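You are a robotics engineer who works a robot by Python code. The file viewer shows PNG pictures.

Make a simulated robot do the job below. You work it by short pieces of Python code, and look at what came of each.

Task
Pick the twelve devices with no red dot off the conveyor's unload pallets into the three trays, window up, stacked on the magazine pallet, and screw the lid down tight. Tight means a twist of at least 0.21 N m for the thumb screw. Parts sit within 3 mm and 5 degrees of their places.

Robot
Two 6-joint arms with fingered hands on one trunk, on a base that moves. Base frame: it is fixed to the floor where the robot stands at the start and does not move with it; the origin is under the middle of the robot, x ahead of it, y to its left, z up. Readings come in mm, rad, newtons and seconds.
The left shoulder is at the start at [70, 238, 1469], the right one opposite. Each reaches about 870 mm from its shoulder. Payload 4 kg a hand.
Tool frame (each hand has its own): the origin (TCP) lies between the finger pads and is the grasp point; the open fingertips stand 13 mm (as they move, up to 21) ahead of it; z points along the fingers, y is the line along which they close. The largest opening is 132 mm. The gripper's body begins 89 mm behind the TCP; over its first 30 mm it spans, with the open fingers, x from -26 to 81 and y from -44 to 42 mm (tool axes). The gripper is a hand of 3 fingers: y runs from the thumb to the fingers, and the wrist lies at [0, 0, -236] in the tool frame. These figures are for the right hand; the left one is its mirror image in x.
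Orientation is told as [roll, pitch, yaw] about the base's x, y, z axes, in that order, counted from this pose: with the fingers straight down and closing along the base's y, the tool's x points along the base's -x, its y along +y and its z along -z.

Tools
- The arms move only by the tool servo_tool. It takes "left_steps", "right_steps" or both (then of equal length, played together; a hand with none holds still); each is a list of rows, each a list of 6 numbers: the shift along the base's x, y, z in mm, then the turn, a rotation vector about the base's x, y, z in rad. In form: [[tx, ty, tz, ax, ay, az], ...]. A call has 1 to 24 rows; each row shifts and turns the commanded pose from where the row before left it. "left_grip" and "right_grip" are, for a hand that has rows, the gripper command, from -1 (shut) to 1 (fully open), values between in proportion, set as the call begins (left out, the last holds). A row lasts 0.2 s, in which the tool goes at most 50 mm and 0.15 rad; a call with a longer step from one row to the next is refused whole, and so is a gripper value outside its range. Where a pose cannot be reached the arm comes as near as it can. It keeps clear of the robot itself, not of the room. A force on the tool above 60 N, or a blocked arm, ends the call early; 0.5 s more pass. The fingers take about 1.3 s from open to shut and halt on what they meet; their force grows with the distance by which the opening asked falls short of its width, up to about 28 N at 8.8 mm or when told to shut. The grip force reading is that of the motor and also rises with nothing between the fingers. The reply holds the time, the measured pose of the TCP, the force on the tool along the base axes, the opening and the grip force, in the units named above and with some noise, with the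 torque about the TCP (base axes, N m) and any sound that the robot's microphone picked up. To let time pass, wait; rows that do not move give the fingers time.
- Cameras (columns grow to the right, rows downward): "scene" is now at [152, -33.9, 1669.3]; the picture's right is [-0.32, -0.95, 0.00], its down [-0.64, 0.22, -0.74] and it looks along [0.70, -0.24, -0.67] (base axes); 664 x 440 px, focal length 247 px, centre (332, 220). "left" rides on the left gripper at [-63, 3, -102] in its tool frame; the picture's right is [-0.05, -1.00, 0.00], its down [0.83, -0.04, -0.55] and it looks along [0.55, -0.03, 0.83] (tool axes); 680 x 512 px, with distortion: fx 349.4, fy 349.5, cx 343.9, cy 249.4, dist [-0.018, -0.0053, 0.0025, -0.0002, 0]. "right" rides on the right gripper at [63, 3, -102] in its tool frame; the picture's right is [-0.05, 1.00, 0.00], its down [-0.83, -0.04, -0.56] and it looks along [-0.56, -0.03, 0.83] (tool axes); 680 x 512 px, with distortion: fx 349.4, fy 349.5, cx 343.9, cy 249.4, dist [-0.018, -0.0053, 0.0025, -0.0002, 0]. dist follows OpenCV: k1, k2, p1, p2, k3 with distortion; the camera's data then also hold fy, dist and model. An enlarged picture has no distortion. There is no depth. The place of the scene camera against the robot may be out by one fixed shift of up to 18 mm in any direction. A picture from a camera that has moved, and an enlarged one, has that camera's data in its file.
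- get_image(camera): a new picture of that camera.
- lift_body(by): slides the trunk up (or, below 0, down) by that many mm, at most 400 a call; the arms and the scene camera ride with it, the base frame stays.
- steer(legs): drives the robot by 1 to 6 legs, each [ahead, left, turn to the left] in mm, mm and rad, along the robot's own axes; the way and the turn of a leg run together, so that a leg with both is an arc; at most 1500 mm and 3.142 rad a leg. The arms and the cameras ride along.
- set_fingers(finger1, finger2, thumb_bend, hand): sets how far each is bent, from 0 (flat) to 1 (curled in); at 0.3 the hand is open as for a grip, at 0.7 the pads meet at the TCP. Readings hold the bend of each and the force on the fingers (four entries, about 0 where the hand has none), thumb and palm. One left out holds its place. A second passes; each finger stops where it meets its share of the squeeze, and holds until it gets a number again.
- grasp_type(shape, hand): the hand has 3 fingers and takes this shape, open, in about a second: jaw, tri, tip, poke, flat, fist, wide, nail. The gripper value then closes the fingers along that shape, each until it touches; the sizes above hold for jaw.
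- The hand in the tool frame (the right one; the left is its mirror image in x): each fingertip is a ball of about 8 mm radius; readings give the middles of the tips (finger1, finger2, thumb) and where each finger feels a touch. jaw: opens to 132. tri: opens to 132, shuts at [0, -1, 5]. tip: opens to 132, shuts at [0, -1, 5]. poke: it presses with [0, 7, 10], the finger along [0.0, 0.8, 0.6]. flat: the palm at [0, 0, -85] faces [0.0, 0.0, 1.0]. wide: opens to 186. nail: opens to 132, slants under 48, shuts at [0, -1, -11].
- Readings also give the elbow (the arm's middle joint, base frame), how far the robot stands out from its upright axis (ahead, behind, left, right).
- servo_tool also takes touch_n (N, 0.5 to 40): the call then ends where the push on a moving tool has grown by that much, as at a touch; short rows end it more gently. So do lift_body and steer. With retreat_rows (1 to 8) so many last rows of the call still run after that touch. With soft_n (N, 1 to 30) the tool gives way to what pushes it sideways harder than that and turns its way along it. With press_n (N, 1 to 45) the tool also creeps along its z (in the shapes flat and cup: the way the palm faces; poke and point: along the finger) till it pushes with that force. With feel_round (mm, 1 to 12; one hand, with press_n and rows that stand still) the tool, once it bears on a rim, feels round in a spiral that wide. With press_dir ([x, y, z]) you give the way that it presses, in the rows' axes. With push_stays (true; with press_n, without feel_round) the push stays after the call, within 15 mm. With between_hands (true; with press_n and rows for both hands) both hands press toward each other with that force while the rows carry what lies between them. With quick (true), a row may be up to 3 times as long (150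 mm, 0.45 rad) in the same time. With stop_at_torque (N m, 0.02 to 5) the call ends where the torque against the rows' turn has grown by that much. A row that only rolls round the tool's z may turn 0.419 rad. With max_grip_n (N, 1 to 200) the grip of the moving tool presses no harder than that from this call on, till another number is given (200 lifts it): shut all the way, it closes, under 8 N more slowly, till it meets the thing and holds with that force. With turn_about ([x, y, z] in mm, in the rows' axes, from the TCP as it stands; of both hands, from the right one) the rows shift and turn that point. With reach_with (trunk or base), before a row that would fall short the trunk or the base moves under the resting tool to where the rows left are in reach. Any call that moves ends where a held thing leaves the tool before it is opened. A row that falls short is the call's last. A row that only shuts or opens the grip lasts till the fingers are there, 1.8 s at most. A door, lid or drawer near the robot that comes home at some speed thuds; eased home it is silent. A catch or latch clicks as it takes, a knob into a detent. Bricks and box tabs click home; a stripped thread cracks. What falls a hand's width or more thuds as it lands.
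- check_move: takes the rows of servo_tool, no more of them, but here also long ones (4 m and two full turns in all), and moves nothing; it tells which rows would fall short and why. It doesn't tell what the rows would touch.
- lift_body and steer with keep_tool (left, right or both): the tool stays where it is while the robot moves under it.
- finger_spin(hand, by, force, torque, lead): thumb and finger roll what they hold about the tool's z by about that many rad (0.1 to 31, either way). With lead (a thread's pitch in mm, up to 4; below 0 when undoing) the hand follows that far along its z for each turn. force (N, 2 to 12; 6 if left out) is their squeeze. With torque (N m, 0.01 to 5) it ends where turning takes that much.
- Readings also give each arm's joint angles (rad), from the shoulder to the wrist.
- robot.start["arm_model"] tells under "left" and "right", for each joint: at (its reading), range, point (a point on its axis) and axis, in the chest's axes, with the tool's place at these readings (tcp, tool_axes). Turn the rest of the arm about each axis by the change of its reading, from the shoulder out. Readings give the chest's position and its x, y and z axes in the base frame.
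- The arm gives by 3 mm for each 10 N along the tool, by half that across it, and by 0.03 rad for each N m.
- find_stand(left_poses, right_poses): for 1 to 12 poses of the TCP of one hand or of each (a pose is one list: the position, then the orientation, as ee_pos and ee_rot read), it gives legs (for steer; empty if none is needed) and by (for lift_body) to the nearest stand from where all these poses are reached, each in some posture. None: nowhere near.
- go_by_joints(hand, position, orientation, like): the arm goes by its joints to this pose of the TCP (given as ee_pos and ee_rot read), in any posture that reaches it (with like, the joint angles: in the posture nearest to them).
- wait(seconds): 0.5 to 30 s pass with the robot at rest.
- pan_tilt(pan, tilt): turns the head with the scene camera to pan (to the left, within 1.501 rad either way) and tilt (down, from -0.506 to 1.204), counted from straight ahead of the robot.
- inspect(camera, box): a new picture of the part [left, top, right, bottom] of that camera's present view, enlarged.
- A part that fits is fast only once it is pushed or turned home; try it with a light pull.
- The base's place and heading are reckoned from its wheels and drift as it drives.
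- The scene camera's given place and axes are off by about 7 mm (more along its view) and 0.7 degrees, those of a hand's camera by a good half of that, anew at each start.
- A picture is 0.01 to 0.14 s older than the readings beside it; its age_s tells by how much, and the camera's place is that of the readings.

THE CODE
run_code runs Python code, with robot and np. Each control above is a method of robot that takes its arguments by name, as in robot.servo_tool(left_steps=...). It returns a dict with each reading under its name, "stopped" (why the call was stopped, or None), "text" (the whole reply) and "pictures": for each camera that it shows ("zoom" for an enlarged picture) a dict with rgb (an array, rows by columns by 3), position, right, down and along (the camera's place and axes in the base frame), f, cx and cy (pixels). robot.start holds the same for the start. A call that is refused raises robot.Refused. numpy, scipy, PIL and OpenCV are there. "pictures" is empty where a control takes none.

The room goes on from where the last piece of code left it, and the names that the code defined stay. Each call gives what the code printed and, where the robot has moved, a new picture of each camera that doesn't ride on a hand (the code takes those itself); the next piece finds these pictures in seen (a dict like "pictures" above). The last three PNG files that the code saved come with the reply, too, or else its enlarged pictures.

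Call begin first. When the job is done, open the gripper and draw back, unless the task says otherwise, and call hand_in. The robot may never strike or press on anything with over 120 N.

Request:
begin()

```text
The code runs in /workdir/runs/start0.
time_s: 0.0
left_ee_pos: [612.0, 108.2, 1145.5]
left_ee_rot: [-0.001, 0.002, -0.001]
left_ft_force: [0.5, -0.3, 0.0]
left_torque: [0.01, -0.01, 0.0]
left_width: 132.0
left_grip_force: 0.1
left_shape: jaw
left_bend: [0.3, 0.3, 0.3]
left_finger forces: [0.1, 0.1, 0.1, 0.1, 0.0, 0.0]
left_fingertips: [[-12.0, 73.8, 5.2], [11.9, 74.1, 4.9], [-0.2, -75.2, 3.5]]
left_joint angles: [0.805, -0.279, 0.0, 1.196, -0.213, -2.009, 1.682]
left_elbow: [313.1, 148.8, 1275.8]
right_ee_pos: [450.3, -270.9, 986.6]
right_ee_rot: [-0.001, 0.001, 0.0]
right_ft_force: [0.4, -0.8, 0.4]
right_torque: [-0.01, 0.01, -0.03]
right_width: 131.7
right_grip_force: 0.0
right_shape: jaw
right_bend: [0.3, 0.3, 0.3]
right_finger forces: [0.1, 0.0, 0.0, 0.1, 0.0, 0.0]
right_fingertips: [[12.7, 74.1, 5.9], [-12.2, 73.7, 5.5], [-0.2, -74.6, 4.0]]
right_joint angles: [0.12, 0.113, 0.0, 1.765, 0.119, -1.881, -1.548]
right_elbow: [137.3, -274.3, 1154.9]
trunk travel left (down, up): [-914.0, 26.0]
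robot x, y, heading: [1.7, -2.8, -0.003]
stands out: [699.0, 235.0, 305.0, 357.0]
chest position: [3.9, 0.3, 1466.7]
chest axes: [[1.0, 0.0, -0.0028], [0.0, 1.0, 0.0005], [0.0028, -0.0005, 1.0]]
head pan, tilt: [-0.326, 0.737]
at 0 s; pictures: scene
```

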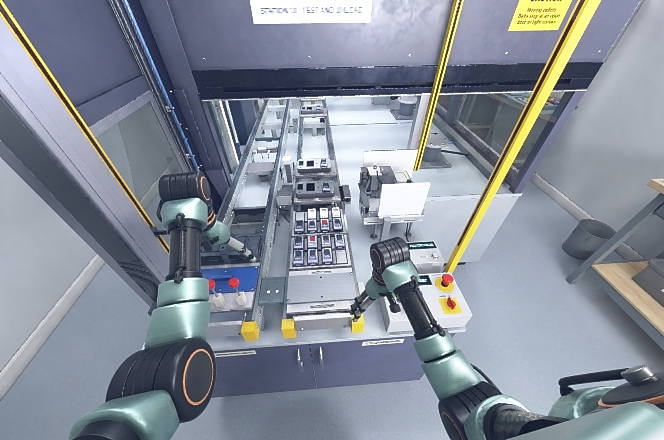

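```python
print(robot.start.keys())
print(robot.start['text'])
from PIL import Image
def save(p,name):
    Image.fromarray(np.asarray(p['rgb']).astype(np.uint8)).save(name)
r=robot.inspect(camera='scene',box=[170,140,470,345])
save(r['pictures']['zoom'],'a.png')
r=robot.get_image(camera='left'); save(r['pictures']['left'],'b.png')
print({k:v for k,v in r['pictures']['left'].items() if k!='rgb'})
r=robot.get_image(camera='right'); save(r['pictures']['right'],'c.png')
print(robot.start['arm_model'])
```

```text
dict_keys(['stopped', 'text', 'time_s', 'left_ee_pos', 'left_ee_rot', 'left_ft_force', 'left_torque', 'left_width', 'left_grip_force', 'left_shape', 'left_bend', 'left_finger forces', 'left_fingertips', 'left_joint angles', 'left_elbow', 'right_ee_pos', 'right_ee_rot', 'right_ft_force', 'right_torque', 'right_width', 'right_grip_force', 'right_shape', 'right_bend', 'right_finger forces', 'right_fingertips', 'right_joint angles', 'right_elbow', 'trunk travel left (down, up)', 'robot x, y, heading', 'stands out', 'chest position', 'chest axes', 'head pan, tilt', 'pictures', 'arm_model'])
time_s: 0.0
left_ee_pos: [612.0, 108.2, 1145.5]
left_ee_rot: [-0.001, 0.002, -0.001]
left_ft_force: [0.5, -0.3, 0.0]
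left_torque: [0.01, -0.01, 0.0]
left_width: 132.0
left_grip_force: 0.1
left_shape: jaw
left_bend: [0.3, 0.3, 0.3]
left_finger forces: [0.1, 0.1, 0.1, 0.1, 0.0, 0.0]
left_fingertips: [[-12.0, 73.8, 5.2], [11.9, 74.1, 4.9], [-0.2, -75.2, 3.5]]
left_joint angles: [0.805, -0.279, 0.0, 1.196, -0.213, -2.009, 1.682]
left_elbow: [313.1, 148.8, 1275.8]
right_ee_pos: [450.3, -270.9, 986.6]
right_ee_rot: [-0.001, 0.001, 0.0]
right_ft_force: [0.4, -0.8, 0.4]
right_torque: [-0.01, 0.01, -0.03]
right_width: 131.7
right_grip_force: 0.0
right_shape: jaw
right_bend: [0.3, 0.3, 0.3]
right_finger forces: [0.1, 0.0, 0.0, 0.1, 0.0, 0.0]
right_fingertips: [[12.7, 74.1, 5.9], [-12.2, 73.7, 5.5], [-0.2, -74.6, 4.0]]
right_joint angles: [0.12, 0.113, 0.0, 1.765, 0.119, -1.881, -1.548]
right_elbow: [137.3, -274.3, 1154.9]
trunk travel left (down, up): [-914.0, 26.0]
robot x, y, heading: [1.7, -2.8, -0.003]
stands out: [699.0, 235.0, 305.0, 357.0]
chest position: [3.9, 0.3, 1466.7]
chest axes: [[1.0, 0.0, -0.0028], [0.0, 1.0, 0.0005], [0.0028, -0.0005, 1.0]]
head pan, tilt: [-0.326, 0.737]
{'position': array([ 673.6,  112.2, 1249.3]), 'right': array([ 0.0516, -0.9986,  0.0011]), 'down': array([-0.8302, -0.0422,  0.556 ]), 'along': array([-0.5551, -0.0296, -0.8312]), 'f': 349.4, 'cx': 343.9, 'cy': 249.4, 'fy': 349.5, 'dist': array([-0.018 , -0.0053,  0.0025, -0.0002,  0.    ]), 'model': 'radial', 'age_s': 0.03}
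{'left': {'at': [0.80407, -0.27995, 0.0, 1.19468, -0.21363, -2.00818, 1.6832], 'range': [[-1.15192, 2.96706], [-0.40143, 2.56563], [0.0, 0.0], [0.03491, 2.51327], [-2.86234, 2.86234], [-2.00713, 2.00713], [-3.00197, 3.00197]], 'point': [[65.9, 168.7, 0.5], [65.9, 238.5, 0.5], [132.7, 211.9, -63.4], [309.1, 149.8, -191.0], [411.5, 131.9, -174.2], [604.2, 110.1, -82.5], [604.4, 110.1, -137.5]], 'axis': [[0.0, -1.0, 0.0005], [0.6918, 0.0004, 0.7221], [0.0, 0.0, 0.0], [-0.1995, -0.961, 0.1917], [-0.8983, 0.1012, -0.4275], [-0.112, -0.9937, 0.0001], [-0.0044, 0.0006, 1.0]], 'slides': [False, False, False, False, False, False, False], 'tcp': [605.2, 110.0, -318.9], 'tool_axes': [[-1.0, -0.0002, -0.0044], [-0.0002, 1.0, -0.0006], [0.0044, -0.0006, -1.0]]}, 'right': {'at': [0.11956, 0.11414, 0.0, 1.76418, 0.11921, -1.88077, -1.54793], 'range': [[-1.15192, 2.96706], [-0.40143, 2.56563], [0.0, 0.0], [0.03491, 2.51327], [-2.86234, 2.86234], [-2.00713, 2.00713], [-3.00197, 3.00197]], 'point': [[65.9, -167.1, 0.7], [65.9, -236.9, 0.8], [77.6, -247.9, -94.1], [134.5, -273.6, -311.6], [239.7, -274.7, -308.7], [443.7, -270.0, -242.3], [443.9, -270.0, -297.3]], 'axis': [[0.0, -1.0, 0.0005], [-0.9925, -0.0001, -0.1221], [0.0, 0.0, 0.0], [-0.0139, -0.9934, 0.1136], [0.9507, 0.0221, 0.3093], [0.023, -0.9997, 0.0006], [0.0045, -0.0005, -1.0]], 'slides': [False, False, False, False, False, False, False], 'tcp': [444.7, -270.1, -478.7], 'tool_axes': [[-1.0, -0.0001, -0.0045], [-0.0001, 1.0, -0.0005], [0.0045, -0.0005, -1.0]]}}
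at 0 s; pictures: a.png, b.png, c.png
```

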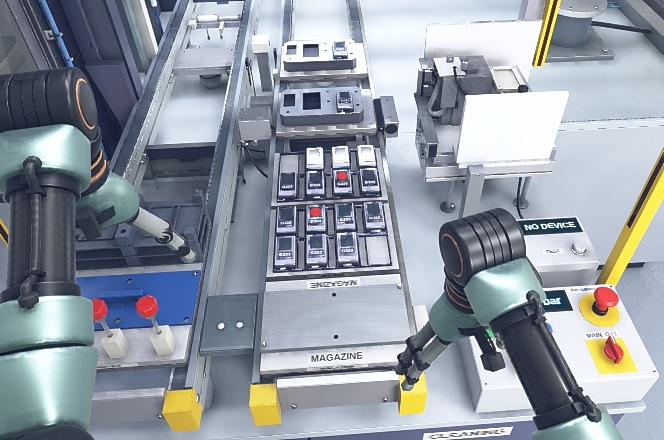

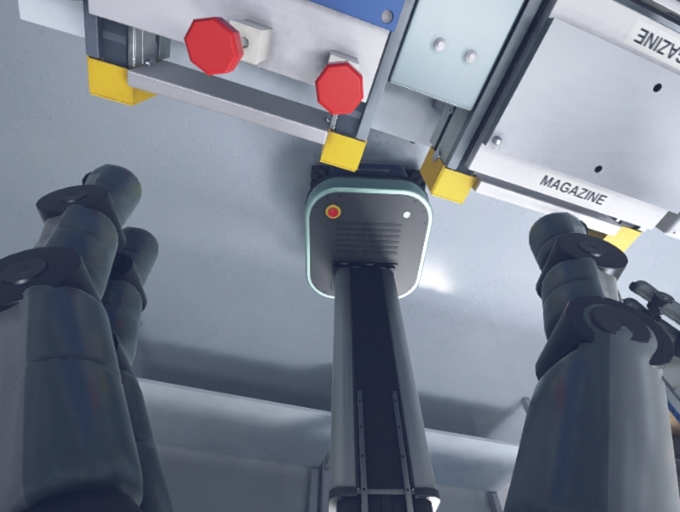

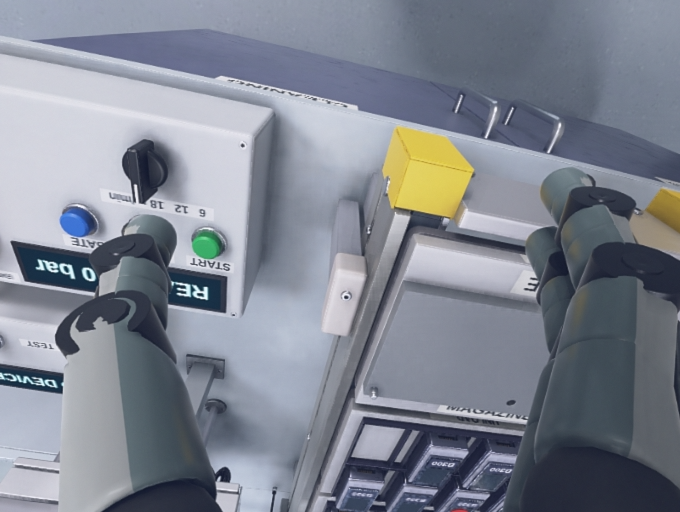

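```python
r=robot.inspect(camera='scene',box=[275,195,365,280])
save(r['pictures']['zoom'],'a.png')
r=robot.inspect(camera='scene',box=[180,215,300,335])
save(r['pictures']['zoom'],'b.png')
r=robot.inspect(camera='scene',box=[270,90,380,210])
save(r['pictures']['zoom'],'c.png')
print({k:v for k,v in r['pictures']['zoom'].items() if k!='rgb'})
```

```text
{'position': array([ 152. ,  -33.9, 1669.3]), 'right': array([-3.207e-01, -9.472e-01,  4.000e-04]), 'down': array([-0.6386,  0.2159, -0.7387]), 'along': array([ 0.6996, -0.2371, -0.6741]), 'f': 905.4, 'cx': 357.7, 'cy': 476.7, 'age_s': 0.043}
at 0 s; pictures: a.png, b.png, c.png
```

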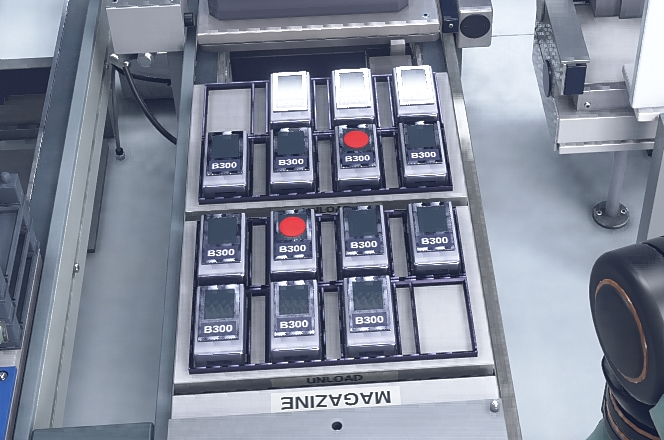

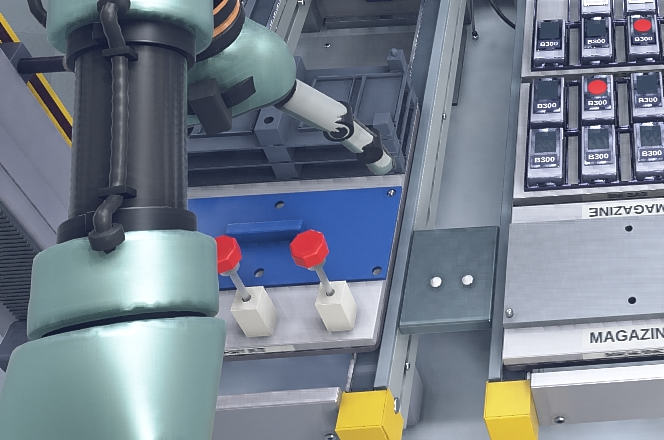

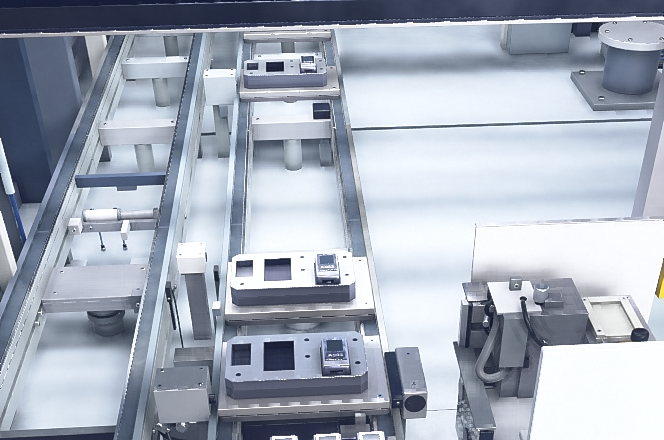

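```python
import cv2, json
from scipy.spatial.transform import Rotation as Rot
r=robot.pan_tilt(pan=0.1,tilt=0.75)
print(r['pictures'].keys())
p=robot.get_image(camera='scene')['pictures']['scene']; save(p,'a.png')
r=robot.pan_tilt(pan=-0.3,tilt=0.1)
p=robot.get_image(camera='scene')['pictures']['scene']; save(p,'b.png')
r=robot.inspect(camera='scene',box=[200,100,560,340])
save(r['pictures']['zoom'],'c.png')
r=robot.pan_tilt(pan=-0.1,tilt=0.95)
```

```text
dict_keys([])
at 4 s; pictures: scene, a.png, b.png, c.png
```

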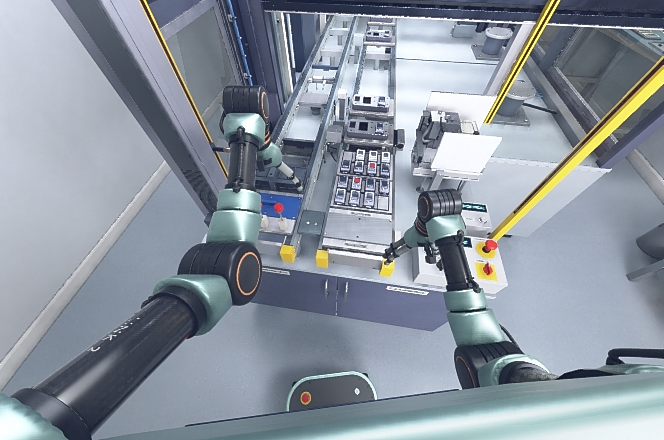

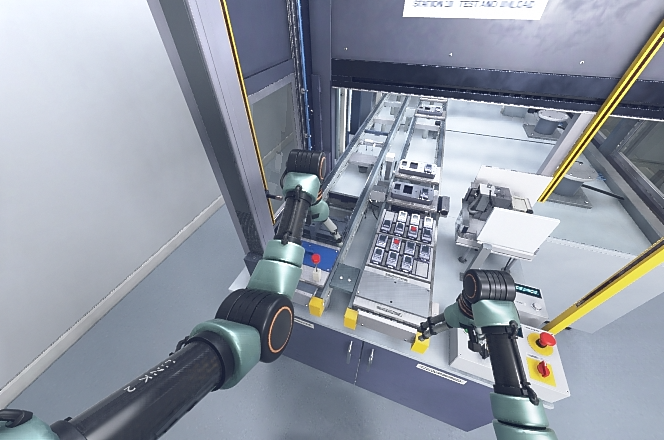

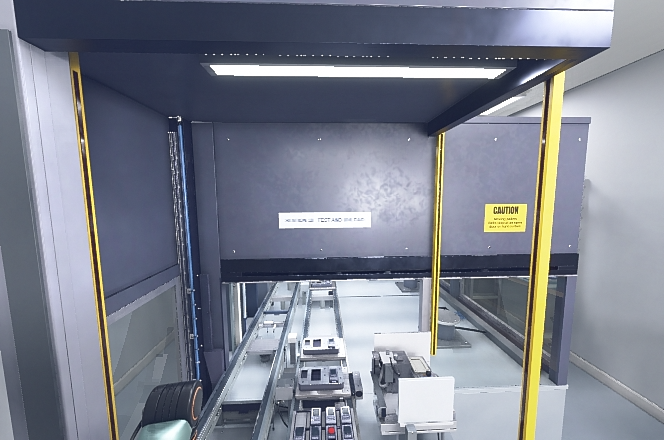

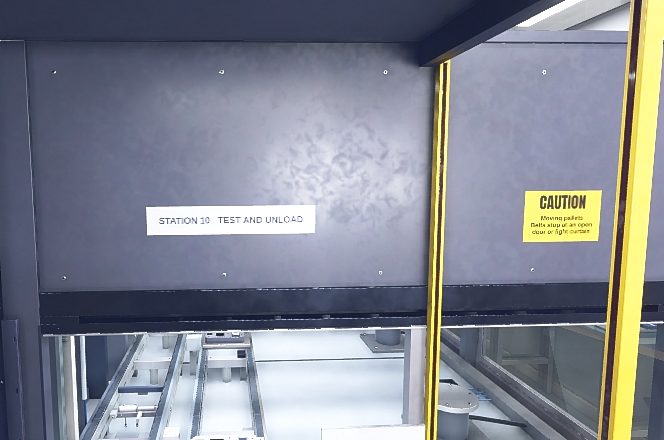

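```python
R0=np.diag([-1.,1.,-1.])
def rpy2R(rpy): return Rot.from_euler('xyz',rpy).as_matrix()@R0
def R2rpy(R): return Rot.from_matrix(R@R0.T).as_euler('xyz')
S={'last':r}
def ray(p,u,v):
    fy=p.get('fy',p['f'])
    if 'dist' in p and p['dist'] is not None:
        K=np.array([[p['f'],0,p['cx']],[0,fy,p['cy']],[0,0,1.]])
        x,y=cv2.undistortPoints(np.array([[[u,v]]],float),K,np.array(p['dist'],float))[0,0]
    else:
        x=(u-p['cx'])/p['f']; y=(v-p['cy'])/fy
    d=np.array(p['along'])+x*np.array(p['right'])+y*np.array(p['down'])
    return np.array(p['position'],float),d/np.linalg.norm(d)
def onz(p,u,v,z):
    o,d=ray(p,u,v); return o+d*(z-o[2])/d[2]
def proj(p,X):
    X=np.atleast_2d(np.array(X,float))-np.array(p['position'])
    x=X@np.array(p['right']);y=X@np.array(p['down']);z=X@np.array(p['along'])
    x=x/z;y=y/z
    if 'dist' in p:
        k1,k2,p1,p2,k3=p['dist']; r2=x*x+y*y; f=1+k1*r2+k2*r2*r2+k3*r2**3
        x,y=x*f+2*p1*x*y+p2*(r2+2*x*x), y*f+p1*(r2+2*y*y)+2*p2*x*y
    return np.stack([p['cx']+p['f']*x,p['cy']+p.get('fy',p['f'])*y],1)
def tri(obs):
    A=np.zeros((3,3));b=np.zeros(3);rs=[]
    for p,u,v in obs:
        o,d=ray(p,u,v);M=np.eye(3)-np.outer(d,d);A+=M;b+=M@o;rs.append((o,M))
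    X=np.linalg.solve(A,b)
    return X,[round(float(np.linalg.norm(M@(X-o))),1) for o,M in rs]
def shot(cam,name=None):
    r=robot.get_image(camera=cam); p=r['pictures'][cam]
    if name: save(p,name)
    return p
def zoom(cam,box,name=None):
    r=robot.inspect(camera=cam,box=[int(b) for b in box]); p=r['pictures']['zoom']
    if name: save(p,name)
    return p
np.set_printoptions(precision=2,suppress=True,linewidth=160)
sc0=robot.start['pictures']['scene']
pl=shot('left'); pr=shot('right')
rr=robot.get_image(camera='left'); print(rr.keys())
# scene zoom 'b' earlier: box [180,215,300,335]; use raw start picture
print('knob R',tri([(sc0,235,283),(pl,339,88)]))
print('yellow cube L of right conv',tri([(sc0,288,324),(pl,447,170)]))
print('hole front',tri([(sc0,180+(632-112)/3.667,215+300/3.667),(pl,598,169)]))
print('hole back',tri([(sc0,180+(629-112)/3.667,215+228/3.667),(pl,657,88)]))
print('hole back r',tri([(pr,511,402),(pl,657,88)]))
```

```text
dict_keys(['stopped', 'text', 'taken', 'pictures'])
knob R (array([ 640.53,  109.76, 1032.39]), [3.4, 3.4])
yellow cube L of right conv (array([540.14, -12.42, 881.81]), [3.7, 3.7])
hole front (array([ 568.6 , -138.46,  933.76]), [2.4, 2.4])
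hole back (array([ 642.73, -158.29,  933.34]), [2.4, 2.4])
hole back r (array([ 640.08, -154.36,  932.07]), [2.4, 2.4])
at 4 s; pictures: none, as the robot has not moved
```

```python
def upd(r):
    S['last']=r; return r
def state():
    return upd(robot.wait(seconds=0.5))
def pose(h,r=None):
    r=r or S['last']
    return np.array(r[h+'_ee_pos'],float), rpy2R(r[h+'_ee_rot'])
def rows_to(p0,Ra,p1,Rb,step=40,astep=0.12,n=None):
    d=np.array(p1,float)-p0; a=Rot.from_matrix(Rb@Ra.T).as_rotvec()
    if n is None: n=max(1,int(np.ceil(max(np.linalg.norm(d)/step,np.linalg.norm(a)/astep))))
    return [list(map(float,np.r_[d/n,a/n]))]*n
def brief(h,r=None):
    r=r or S['last']
    print(h,'t',r['time_s'],'pos',r[h+'_ee_pos'],'rot',r[h+'_ee_rot'],'F',r[h+'_ft_force'],'T',r[h+'_torque'],'w',r[h+'_width'],'g',r[h+'_grip_force'],'stop',r['stopped'])
def chk(h,p,R):
    p0,Ra=pose(h); rows=rows_to(p0,Ra,p,R,n=8)
    return robot.check_move(**{h+'_steps':rows})['text']
def move(h,p=None,R=None,step=40,astep=0.12,v=True,**kw):
    p0,Ra=pose(h)
    if p is None:p=p0
    if R is None:R=Ra
    rows=rows_to(p0,Ra,p,R,step,astep)
    while rows:
        r=upd(robot.servo_tool(**{h+'_steps':rows[:24]},**kw)); rows=rows[24:]
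        if r['stopped']: break
    if v: brief(h)
    return r
state()
Rl=rpy2R([0,-0.586,-0.26])
print(chk('left',[720,90,1180],Rl))
r=move('left',[720,90,1180],Rl)
print(r['text'])
p1=shot('left','a.png')
```

```text
every row is in reach
left fingertips at the last pose, as now bent (base frame): [[749.0, 159.0, 1183.0], [730.0, 164.0, 1170.0], [701.0, 18.0, 1178.0]]
left t 6.9 pos [718.8, 92.0, 1181.7] rot [-0.001, -0.586, -0.257] F [-1.1, -0.2, -0.6] T [0.0, 0.01, 0.0] w 132.0 g 0.0 stop None
time_s: 6.9
left_ee_pos: [718.8, 92.0, 1181.7]
left_ee_rot: [-0.001, -0.586, -0.257]
left_ft_force: [-1.1, -0.2, -0.6]
left_torque: [0.0, 0.01, 0.0]
left_width: 132.0
left_grip_force: 0.0
left_shape: jaw
left_bend: [0.3, 0.3, 0.3]
left_finger forces: [0.1, 0.1, 0.1, 0.1, 0.0, 0.0]
left_fingertips: [[-12.0, 73.8, 5.2], [11.9, 74.1, 4.9], [-0.2, -75.2, 3.5]]
left_joint angles: [0.728, -0.264, 0.0, 1.326, -0.119, -1.482, 1.407]
left_elbow: [296.1, 151.0, 1256.7]
right_ee_pos: [450.5, -271.0, 986.5]
right_ee_rot: [0.0, 0.001, 0.0]
right_ft_force: [0.6, 0.1, -0.3]
right_torque: [0.0, 0.0, -0.01]
right_width: 131.7
right_grip_force: 0.2
right_shape: jaw
right_bend: [0.3, 0.3, 0.3]
right_finger forces: [0.1, 0.1, 0.0, 0.0, 0.0, 0.0]
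right_fingertips: [[12.7, 74.1, 5.9], [-12.2, 73.7, 5.5], [-0.2, -74.6, 4.0]]
right_joint angles: [0.12, 0.115, 0.0, 1.763, 0.12, -1.881, -1.548]
right_elbow: [136.8, -273.5, 1156.9]
left joints allow a turn about the tool's z of: [4.363, -1.571]
trunk travel left (down, up): [-914.0, 26.0]
robot x, y, heading: [1.7, -2.8, -0.003]
stands out: [762.0, 235.0, 304.0, 357.0]
chest position: [3.9, 0.4, 1466.7]
chest axes: [[1.0, 0.0, -0.0028], [0.0, 1.0, 0.0005], [0.0028, -0.0005, 1.0]]
head pan, tilt: [-0.099, 0.948]
at 7 s; pictures: scene, a.png
```

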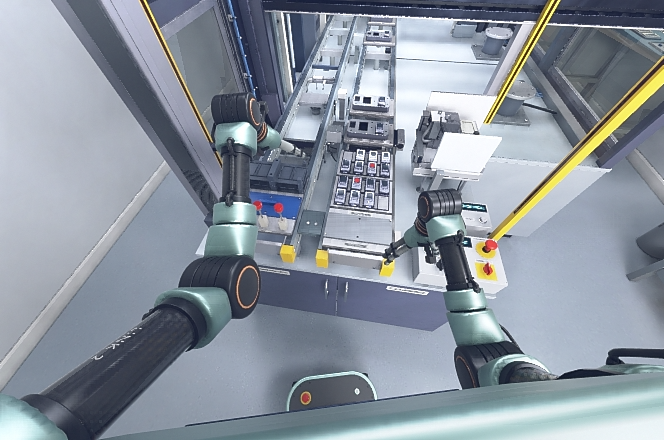

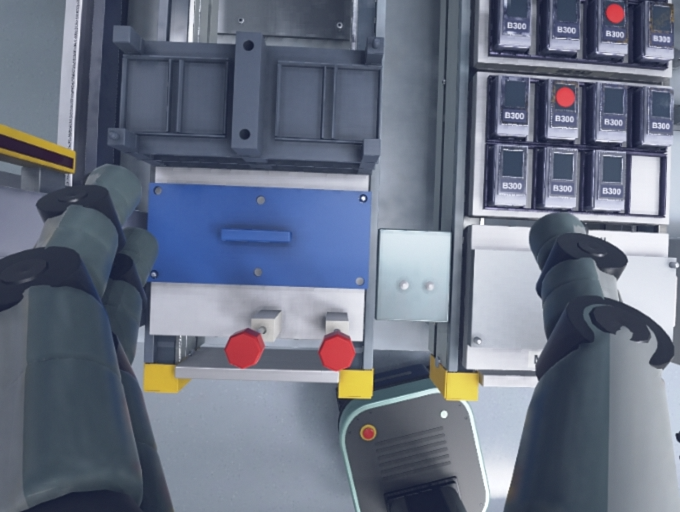

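```python
z1=zoom('left',[100,10,400,190],'a.png')
z2=zoom('left',[130,160,400,390],'b.png')
z3=zoom('scene',[235,140,325,240],'c.png')
```

```text
at 7 s; pictures: a.png, b.png, c.png
```

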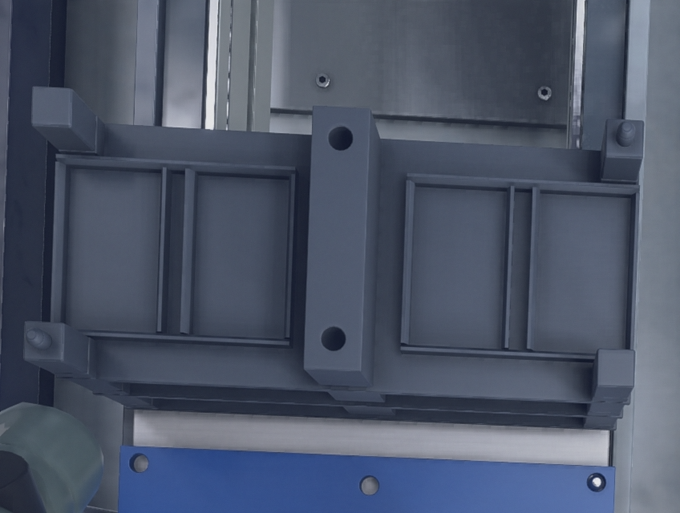

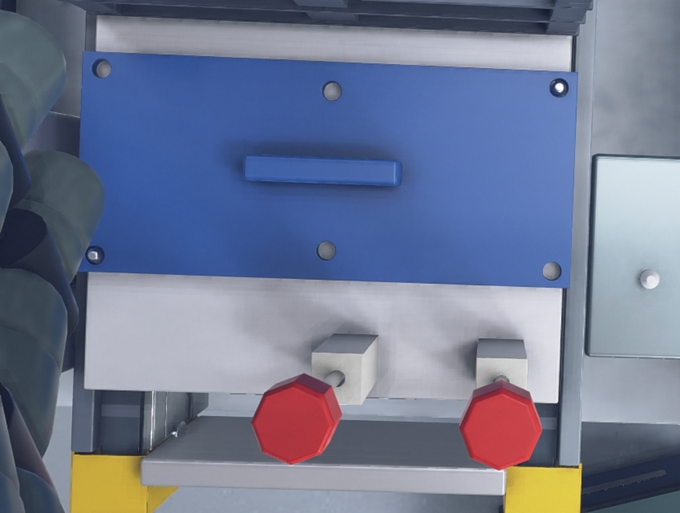

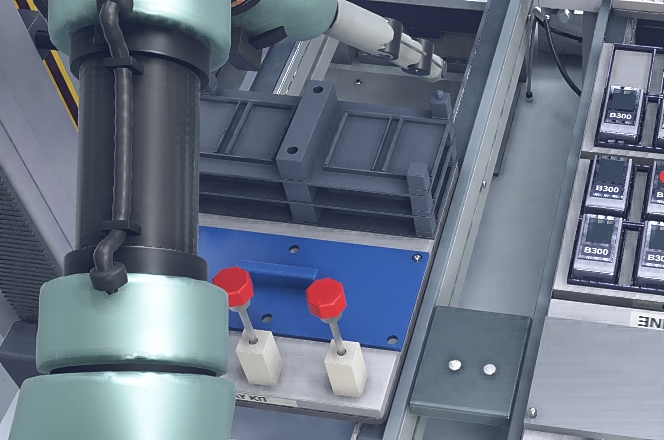

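```python
Rr=rpy2R([0,-0.3,0])
print(chk('right',[330,-290,1060],Rr))
move('right',[440,-271,1050],None)
move('right',[330,-290,1060],Rr)
print(S['last']['right_joint angles'],S['last']['right_elbow'],S['last']['stands out'])
z1=zoom('left',[470,0,680,230],'a.png')
z3=zoom('scene',[325,140,405,220],'b.png')
```

```text
every row is in reach
right fingertips at the last pose, as now bent (base frame): [[318.0, -216.0, 1053.0], [341.0, -216.0, 1060.0], [330.0, -365.0, 1057.0]]
right t 8.4 pos [441.6, -271.1, 1028.8] rot [0.002, -0.002, 0.0] F [0.6, -0.5, 0.1] T [0.01, 0.01, 0.01] w 131.7 g 0.0 stop None
right t 9.5 pos [330.6, -290.0, 1062.5] rot [0.003, -0.306, -0.004] F [0.3, 0.2, 0.7] T [0.0, 0.01, 0.0] w 131.7 g 0.1 stop None
[-0.468, 0.593, 0.0, 2.477, 0.41, -1.606, -1.112] [-24.2, -416.8, 1219.5] [762.0, 235.0, 303.0, 494.0]
at 10 s; pictures: scene, a.png, b.png
```

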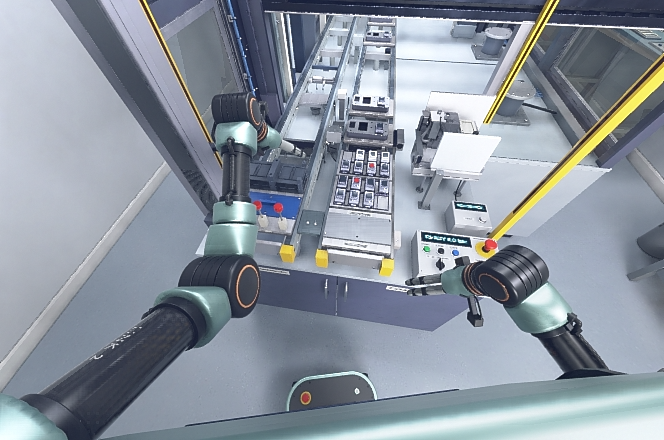

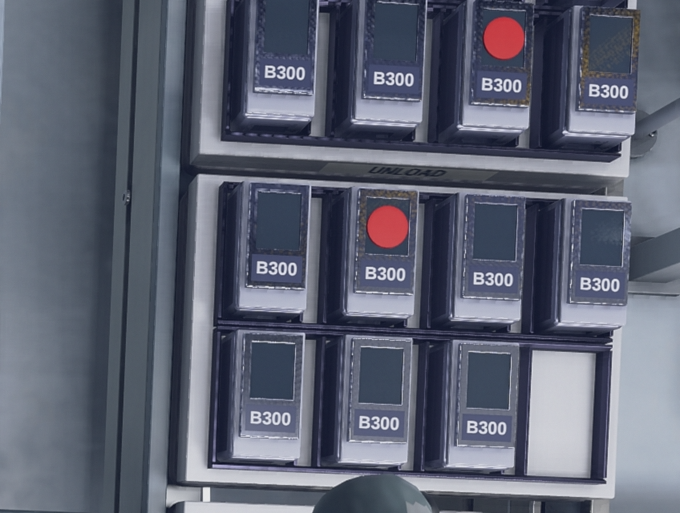

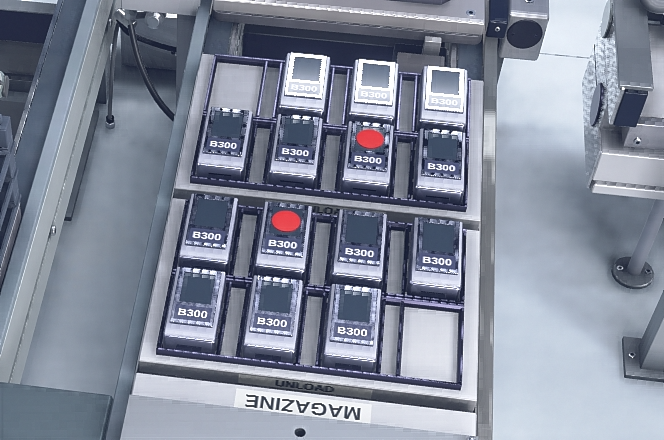

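```python
sc1=seen['scene']
move('left',[600,120,1180],rpy2R([0,-0.586,0]))
r=upd(robot.steer(legs=[[0,0,-0.258]]))
print(r['robot x, y, heading'],r['stopped'])
r=upd(robot.steer(legs=[[120,-130,0]]))
print(r['robot x, y, heading'],r['stopped'])
robot.pan_tilt(pan=0.25,tilt=0.95)
state();brief('left');brief('right')
p2=shot('left','a.png')
```

```text
left t 10.8 pos [704.9, 94.4, 1182.3] rot [0.0, -0.586, -0.231] F [-0.4, 0.8, 0.1] T [0.03, 0.01, -0.02] w 132.0 g 0.2 stop None
[-0.8, -4.7, -0.267] None
[83.3, -156.5, -0.261] None
left t 16.4 pos [787.8, -246.8, 1181.3] rot [0.0, -0.584, -0.492] F [-0.6, 0.2, 0.7] T [-0.04, -0.01, 0.0] w 132.0 g 0.1 stop None
right t 16.4 pos [327.7, -520.9, 1061.6] rot [0.0, -0.301, -0.266] F [-0.1, 0.0, 0.1] T [-0.01, 0.0, 0.06] w 131.7 g 0.1 stop None
at 16 s; pictures: scene, a.png
```

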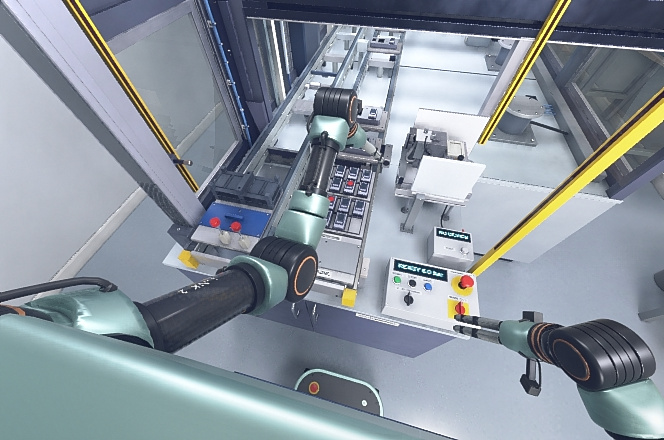

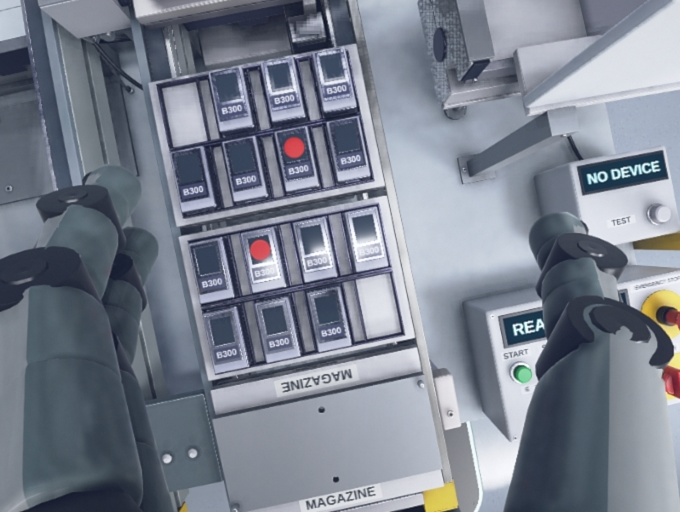

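```python
from scipy.optimize import least_squares
AM=robot.start['arm_model']
def fk(h,q,all=False):
    m=AM[h]; R=np.eye(3); t=np.zeros(3); pts=[]
    for i in range(7):
        ax=np.array(m['axis'][i]); pt=np.array(m['point'][i])
        pts.append(R@pt+t)
        if np.linalg.norm(ax)<.5: continue
        Ri=Rot.from_rotvec(ax/np.linalg.norm(ax)*(q[i]-m['at'][i])).as_matrix()
        t=t+R@(pt-Ri@pt); R=R@Ri
    p=R@np.array(m['tcp'])+t; Rt=R@np.array(m['tool_axes']).T
    return (p,Rt,pts) if all else (p,Rt)
def chest(r=None):
    r=r or S['last']; return np.array(r['chest position']),np.array(r['chest axes']).T
def ik(h,p,R,q0=None,ch=None):
    c,C=ch or chest(); pc=C.T@(np.array(p)-c); Rc=C.T@R
    rg=np.array(AM[h]['range']); idx=[0,1,3,4,5,6]
    q0=np.array(q0 if q0 is not None else S['last'][h+'_joint angles'],float)
    def f(x):
        q=np.zeros(7);q[idx]=x; a,b=fk(h,q)
        return np.r_[a-pc,200*Rot.from_matrix(b@Rc.T).as_rotvec()]
    s=least_squares(f,np.clip(q0[idx],rg[idx,0]+1e-3,rg[idx,1]-1e-3),bounds=(rg[idx,0],rg[idx,1]))
    q=np.zeros(7);q[idx]=s.x
    return q,float(np.linalg.norm(s.fun))
c,C=chest()
for h in('left','right'):
    a,b=fk(h,S['last'][h+'_joint angles']); print(C@a+c,R2rpy(C@b),S['last'][h+'_ee_pos'],S['last'][h+'_joint angles'])
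print(c,C)
PSI=-0.261
def Rz(a): return Rot.from_euler('z',a).as_matrix()
W=Rz(PSI)
def toW(p): return W.T@np.array(p,float)
def frW(p): return W@np.array(p,float)
print('chest in W',toW(c))
for n,(u,v,z) in dict(h1=(336,479,933),h2=(321,409,933),d00=(225,338,955),d02=(328,317,955),d31=(231,98,955),d33=(335,80,955),d20=(190,176,955)).items():
    print(n,toW(onz(p2,u,v,z)))
for n,(u,v,z) in dict(t1=(248,45,1020),t2=(244,133,1020),k1=(244,349,1035),k2=(337,351,1035),lid=(256,236,950)).items():
    print(n,toW(onz(p1,u,v,z)))
```

```text
[ 787.06 -244.16 1185.  ] [-0.   -0.59 -0.49] [787.8, -246.8, 1181.3] [0.686, -0.279, 0.0, 1.4, -0.15, -1.511, 1.419]
[ 325.48 -520.2  1063.4 ] [-0.   -0.3  -0.26] [327.7, -520.9, 1061.6] [-0.468, 0.599, 0.0, 2.473, 0.415, -1.604, -1.11]
[  86.3 -157.2 1468.2] [[ 0.97  0.26  0.  ]
 [-0.26  0.97 -0.  ]
 [-0.    0.    1.  ]]
chest in W [ 123.94 -129.61 1468.2 ]
h1 [578.32  12.34 933.  ]
h2 [655.48  13.88 933.  ]
d00 [753.3   90.92 955.  ]
d02 [754.22 -12.79 955.  ]
d31 [985.62  41.09 955.  ]
d33 [985.18 -63.63 955.  ]
d20 [916.81  94.8  955.  ]
t1 [ 827.38  356.62 1020.  ]
t2 [ 755.5   356.01 1020.  ]
k1 [ 586.63  344.05 1035.  ]
k2 [ 587.93  273.33 1035.  ]
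lid [674.82 357.96 950.  ]
at 16 s; pictures: none, as the robot has not moved
```

```python
sc2=seen['scene']
robot.pan_tilt(pan=0.0,tilt=1.2)
sc3=shot('scene','a.png')
za=zoom('scene',[180,170,480,370],'b.png')
pr=shot('right','c.png')
```

```text
at 18 s; pictures: scene, a.png, b.png, c.png
```

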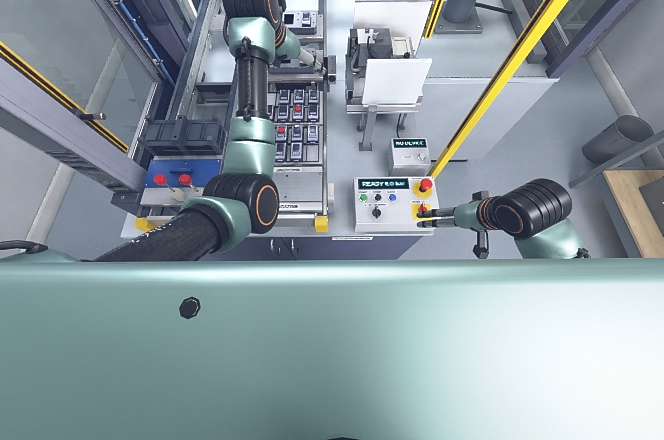

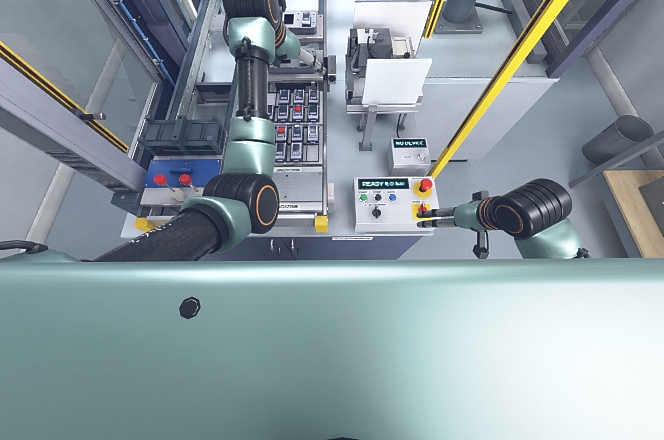

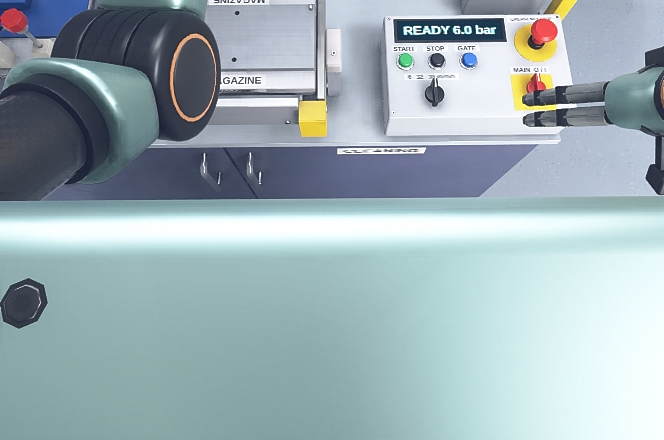

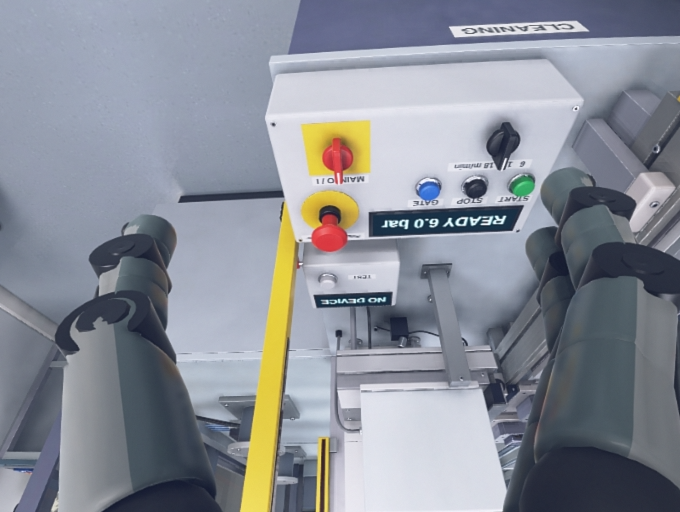

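```python
def tw(obs):
    X,e=tri(obs); return toW(X),e
print('table corner R',tw([(za,560,140),(pr,270,57)]))
print('estop',tw([(za,543,30),(pr,329,238)]))
print('post bottom',tw([(sc3,430,177),(sc1,488,241),(sc2,473,274)]))
print('post pt',[toW(onz(pr,286,203,z)) for z in (800,820,850)])
print('shield top R',tw([(sc3,431,60),(sc1,501,138),(sc2,486,166)]))
print('shield top L',tw([(sc3,367,58),(sc1,444,132),(sc2,423,155)]))
print('handle',tw([(sc1,348,281),(sc2,318,307),(za,250,153)]))
print('base front',[toW(onz(sc2,338,369,z)) for z in (150,250,350)])
print('cab bottom',toW(onz(sc2,412,357,0)),toW(onz(sc1,432,331,0)))
print('L post',tw([(sc3,128,190),(sc2,192,228)]))
print('L yellow',tw([(sc3,129,150),(sc2,197,191),(p1,75,160)]))
```

```text
table corner R (array([ 505.92, -492.1 ,  784.12]), [7.9, 7.9])
estop (array([ 659.06, -448.55,  882.78]), [4.8, 4.8])
post bottom (array([ 757.79, -527.02,  767.89]), [3.4, 2.1, 5.5])
post pt [array([ 674.61, -504.45,  800.  ]), array([ 656.07, -499.27,  820.  ]), array([ 628.26, -491.5 ,  850.  ])]
shield top R (array([ 912.43, -412.11, 1143.68]), [2.2, 0.6, 2.7])
shield top L (array([ 920.82, -230.83, 1141.7 ]), [1.4, 0.9, 1.0])
handle (array([514.78,  19.39, 706.23]), [6.2, 9.6, 3.6])
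base front [array([ 379.36, -108.35,  150.  ]), array([ 371.3 , -108.38,  250.  ]), array([ 363.24, -108.42,  350.  ])]
cab bottom [ 557.56 -515.65    0.  ] [ 565.58 -531.6     0.  ]
L post (array([ 452.88,  234.37, 1236.26]), [3.9, 3.9])
L yellow (array([739.53, 531.2 , 964.84]), [2.4, 2.3, 0.1])
at 18 s; pictures: none, as the robot has not moved
```

```python
def RW(pitch=0,yaw=0,roll=0): return W@rpy2R([roll,pitch,yaw])
def test(u,w,dl,zc,poses,h='left'):
    ch=(frW([u+3,w,zc]),Rz(PSI+dl)); out=[]
    rg=np.array(AM[h]['range'])
    for (p,pitch,yaw) in poses:
        q,e=ik(h,frW(p),RW(pitch,yaw),q0=[0.3,0.1,0,1.5,0,-1.7,1.5+dl-yaw],ch=ch)
        m=min(min(q[i]-rg[i,0],rg[i,1]-q[i]) for i in (0,1,3,4,5,6))
        out.append(round(m,2) if e<0.5 else -round(e))
    return out
P=[((753,92,945),0,0),((753,-64,945),0,0),((985,41,945),0,0),((985,-64,945),0,0),((985,-64,945),-.4,0),
   ((617,103,950),0,0),((617,-77,950),0,0),((617,-77,1060),0,0),((617,-77,1060),-.4,0),((617,103,1060),0,0),
   ((790,356,950),0,0),((790,356,1070),0,0),((587,344,1130),0,0),((578,13,1130),0,0),((655,13,1130),0,0)]
for dl,u in((0,240),(-.3,225),(-.5,220)):
  for w in(-260,-330,-400):
    for zc in(1490,1300):
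        print(dl,u,w,zc,test(u,w,dl,zc,P))
```

```text
0 240 -260 1490 [np.float64(0.43), np.float64(0.3), -76, -75, -27, np.float64(0.39), np.float64(0.2), -3, -4, np.float64(0.16), -31, np.float64(0.21), -26, -22, -35]
0 240 -260 1300 [-19, -33, -33, -32, np.float64(0.32), np.float64(0.05), -41, -83, -62, -5, np.float64(0.32), np.float64(0.06), -38, -35, -62]
0 240 -330 1490 [np.float64(0.49), np.float64(0.39), -83, -75, -26, np.float64(0.51), np.float64(0.29), -11, np.float64(0.17), np.float64(0.39), -60, -29, -13, np.float64(0.14), -12]
0 240 -330 1300 [-2, -35, -40, -32, np.float64(0.45), np.float64(0.47), -40, -50, -34, -7, -18, -12, -24, -4, -37]
0 240 -400 1490 [np.float64(0.57), np.float64(0.42), -94, -79, -31, np.float64(0.61), np.float64(0.34), np.float64(0.05), np.float64(0.21), np.float64(0.59), -93, -62, np.float64(0.55), -9, np.float64(0.11)]
0 240 -400 1300 [np.float64(0.08), -22, -51, -36, np.float64(0.58), -9, -11, -20, -15, -21, -51, -44, -1, -20, -17]
-0.3 225 -260 1490 [np.float64(0.56), np.float64(0.37), -45, -40, np.float64(0.58), np.float64(0.51), np.float64(0.34), np.float64(0.02), np.float64(0.06), -37, -18, np.float64(0.56), -93, -27, -4]
-0.3 225 -260 1300 [np.float64(0.45), -18, -2, np.float64(0.37), np.float64(0.47), -63, -11, -15, -61, -79, np.float64(0.45), np.float64(0.24), -115, -39, -14]
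-0.3 225 -330 1490 [np.float64(0.67), np.float64(0.44), -54, -42, np.float64(0.54), np.float64(0.29), np.float64(0.49), np.float64(0.25), np.float64(0.06), -60, -50, -19, -62, -65, -36]
-0.3 225 -330 1300 [-9, np.float64(0.05), -11, np.float64(0.29), np.float64(0.51), -89, -8, -20, -64, -108, -8, -2, -76, -81, -49]
-0.3 225 -400 1490 [np.float64(0.74), np.float64(0.54), -67, -48, np.float64(0.29), -2, np.float64(0.59), -19, -37, -70, -86, -54, -25, -97, -61]
-0.3 225 -400 1300 [-17, np.float64(0.36), -24, -6, np.float64(0.57), -100, -45, -59, -90, -121, -43, -37, -35, -121, -77]
-0.5 220 -260 1490 [np.float64(0.69), np.float64(0.51), -27, -19, np.float64(0.89), -19, np.float64(0.44), np.float64(0.13), -4, -90, -17, np.float64(0.62), -98, -77, -64]
-0.5 220 -260 1300 [-58, np.float64(0.45), np.float64(0.3), np.float64(0.23), np.float64(0.5), -123, -21, -36, -85, -148, -16, -27, -112, -97, -80]
-0.5 220 -330 1490 [np.float64(0.58), np.float64(0.68), -38, -23, np.float64(0.83), -35, np.float64(0.39), -37, -38, -111, -51, -20, -59, -116, -99]
-0.5 220 -330 1300 [-71, -27, np.float64(0.41), np.float64(0.27), np.float64(0.61), -149, -63, -78, -109, -180, -10, -3, -66, -143, -122]
-0.5 220 -400 1490 [np.float64(0.58), np.float64(0.72), -55, -32, np.float64(0.68), -36, -5, -72, -76, -104, -89, -57, -17, -152, -122]
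-0.5 220 -400 1300 [-69, -54, -12, np.float64(0.34), np.float64(0.75), -138, -103, -123, -144, -162, -46, -40, -23, -194, -156]
at 18 s; pictures: none, as the robot has not moved
```

```python
def mv(h,pw=None,pitch=0,yaw=0,roll=0,R=None,tol=4,**kw):
    p=frW(pw) if pw is not None else pose(h)[0]
    R=R if R is not None else RW(pitch,yaw,roll)
    r=move(h,p,R,v=False,**kw)
    pm,Rm=pose(h); e=np.linalg.norm(pm-p); ea=np.linalg.norm(Rot.from_matrix(Rm@R.T).as_rotvec())
    bw(h)
    if e>tol or ea>0.03: print('  !! off by',round(e,1),round(ea,3),r['text'][:400].split('time_s')[0], r[h+'_joint angles'])
    return r
def bw(h='left',r=None):
    r=r or S['last']; p,R=pose(h,r)
    print(h,'W',toW(p).round(1),'rpy',np.round(R2rpy(W.T@R),3).tolist(),'F',toW(r[h+'_ft_force']).round(1),'T',toW(r[h+'_torque']).round(2),'w',r[h+'_width'],'g',r[h+'_grip_force'],'stop',r['stopped'])
robot.pan_tilt(pan=0.2,tilt=0.95)
state()
mv('left',[790,20,1120],pitch=-.586)
mv('left',[790,20,1030],pitch=-.586)
pa=shot('left','a.png')
za=zoom('left',[200,130,520,370],'b.png')
```

```text
left W [ 822.3  -31.7 1178. ] rpy [-0.001, -0.583, -0.214] F [ 0.2  0.4 -0.2] T [ 0.03 -0.   -0.03] w 132.0 g 0.1 stop None
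  !! off by 84.1 0.215  [0.67, -0.279, 0.0, 1.412, -0.161, -1.51, 1.429]
left W [ 822.6  -31.7 1178. ] rpy [-0.001, -0.583, -0.214] F [-0.5  0.6 -0.2] T [-0.   -0.02  0.03] w 132.0 g 0.1 stop None
  !! off by 160.1 0.215  [0.672, -0.279, 0.0, 1.41, -0.161, -1.51, 1.429]
at 20 s; pictures: scene, a.png, b.png
```

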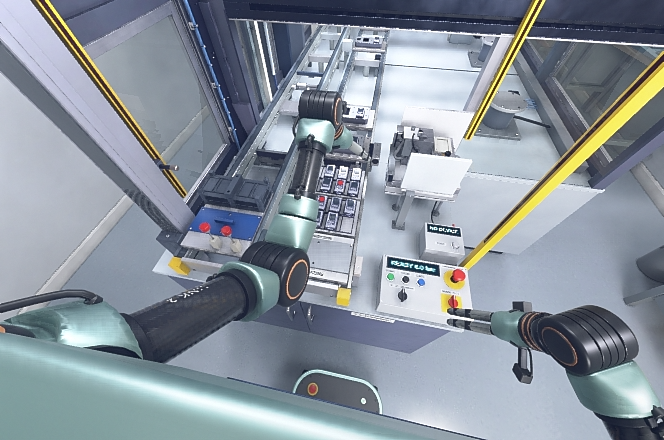

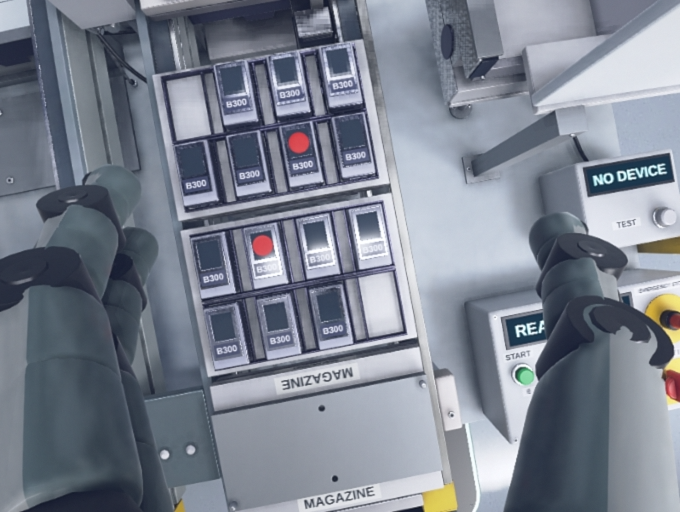

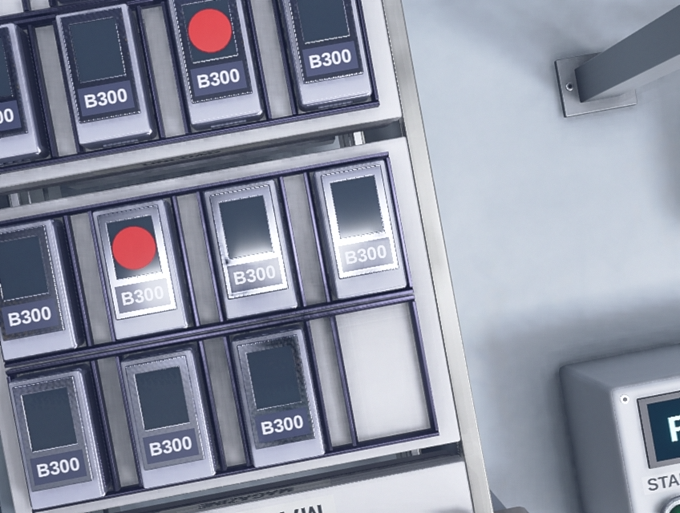

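```python
print(S['last']['text'])
print(chk('left',frW([790,20,1120]),RW(-.586)))
print(chk('left',frW([822,60,1178]),RW(-.586)))
```

```text
time_s: 20.0
left_ee_pos: [786.6, -242.9, 1178.0]
left_ee_rot: [-0.001, -0.583, -0.475]
left_ft_force: [-0.3, 0.7, -0.2]
left_torque: [-0.01, -0.02, 0.03]
left_width: 132.0
left_grip_force: 0.1
left_shape: jaw
left_bend: [0.3, 0.3, 0.3]
left_finger forces: [0.0, 0.1, 0.0, 0.0, 0.0, 0.1]
left_fingertips: [[-12.0, 73.8, 5.2], [11.9, 74.1, 4.9], [-0.2, -75.2, 3.5]]
left_joint angles: [0.672, -0.279, 0.0, 1.41, -0.161, -1.51, 1.429]
left_elbow: [396.5, -85.6, 1246.0]
left hand out of reach, approached as far as the arm can: row 1 (row 1: the arm would meet the robot's body; short by 33.0 mm and 0.035 rad)
right_ee_pos: [327.7, -520.9, 1061.6]
right_ee_rot: [0.0, -0.301, -0.266]
right_ft_force: [-0.2, 0.2, 0.3]
right_torque: [-0.03, 0.02, 0.0]
right_width: 131.7
right_grip_force: 0.1
right_shape: jaw
right_bend: [0.3, 0.3, 0.3]
right_finger forces: [0.0, 0.0, 0.1, 0.0, 0.1, 0.0]
right_fingertips: [[12.7, 74.1, 5.9], [-12.2, 73.7, 5.5], [-0.2, -74.6, 4.0]]
right_joint angles: [-0.468, 0.599, 0.0, 2.473, 0.415, -1.604, -1.11]
right_elbow: [-47.0, -554.3, 1218.9]
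left joints allow a turn about the tool's z of: [4.363, -1.571]
trunk travel left (down, up): [-914.0, 26.0]
robot x, y, heading: [83.2, -156.3, -0.261]
stands out: [743.0, 271.0, 304.0, 494.0]
chest position: [86.3, -157.3, 1468.2]
chest axes: [[0.9659, -0.2587, -0.002], [0.2587, 0.9659, 0.0009], [0.0017, -0.0014, 1.0]]
head pan, tilt: [0.201, 0.948]
left hand would fall short: row 1, 2, 3, 4, 5, 6, 7, 8 (row 1: the arm would meet the robot's body; short by 10.0 mm and 0.035 rad; the last pose is in reach with the trunk moved by -100.0 mm; with reach_with the robot looks for a place from which the rows are in reach)
left fingertips at the last pose, as now bent (base frame): [[800.0, -115.0, 1122.0], [781.0, -110.0, 1109.0], [752.0, -257.0, 1116.0]]
every row is in reach
left fingertips at the last pose, as now bent (base frame): [[842.0, -85.0, 1181.0], [823.0, -80.0, 1167.0], [793.0, -226.0, 1175.0]]
at 20 s; pictures: scene
```

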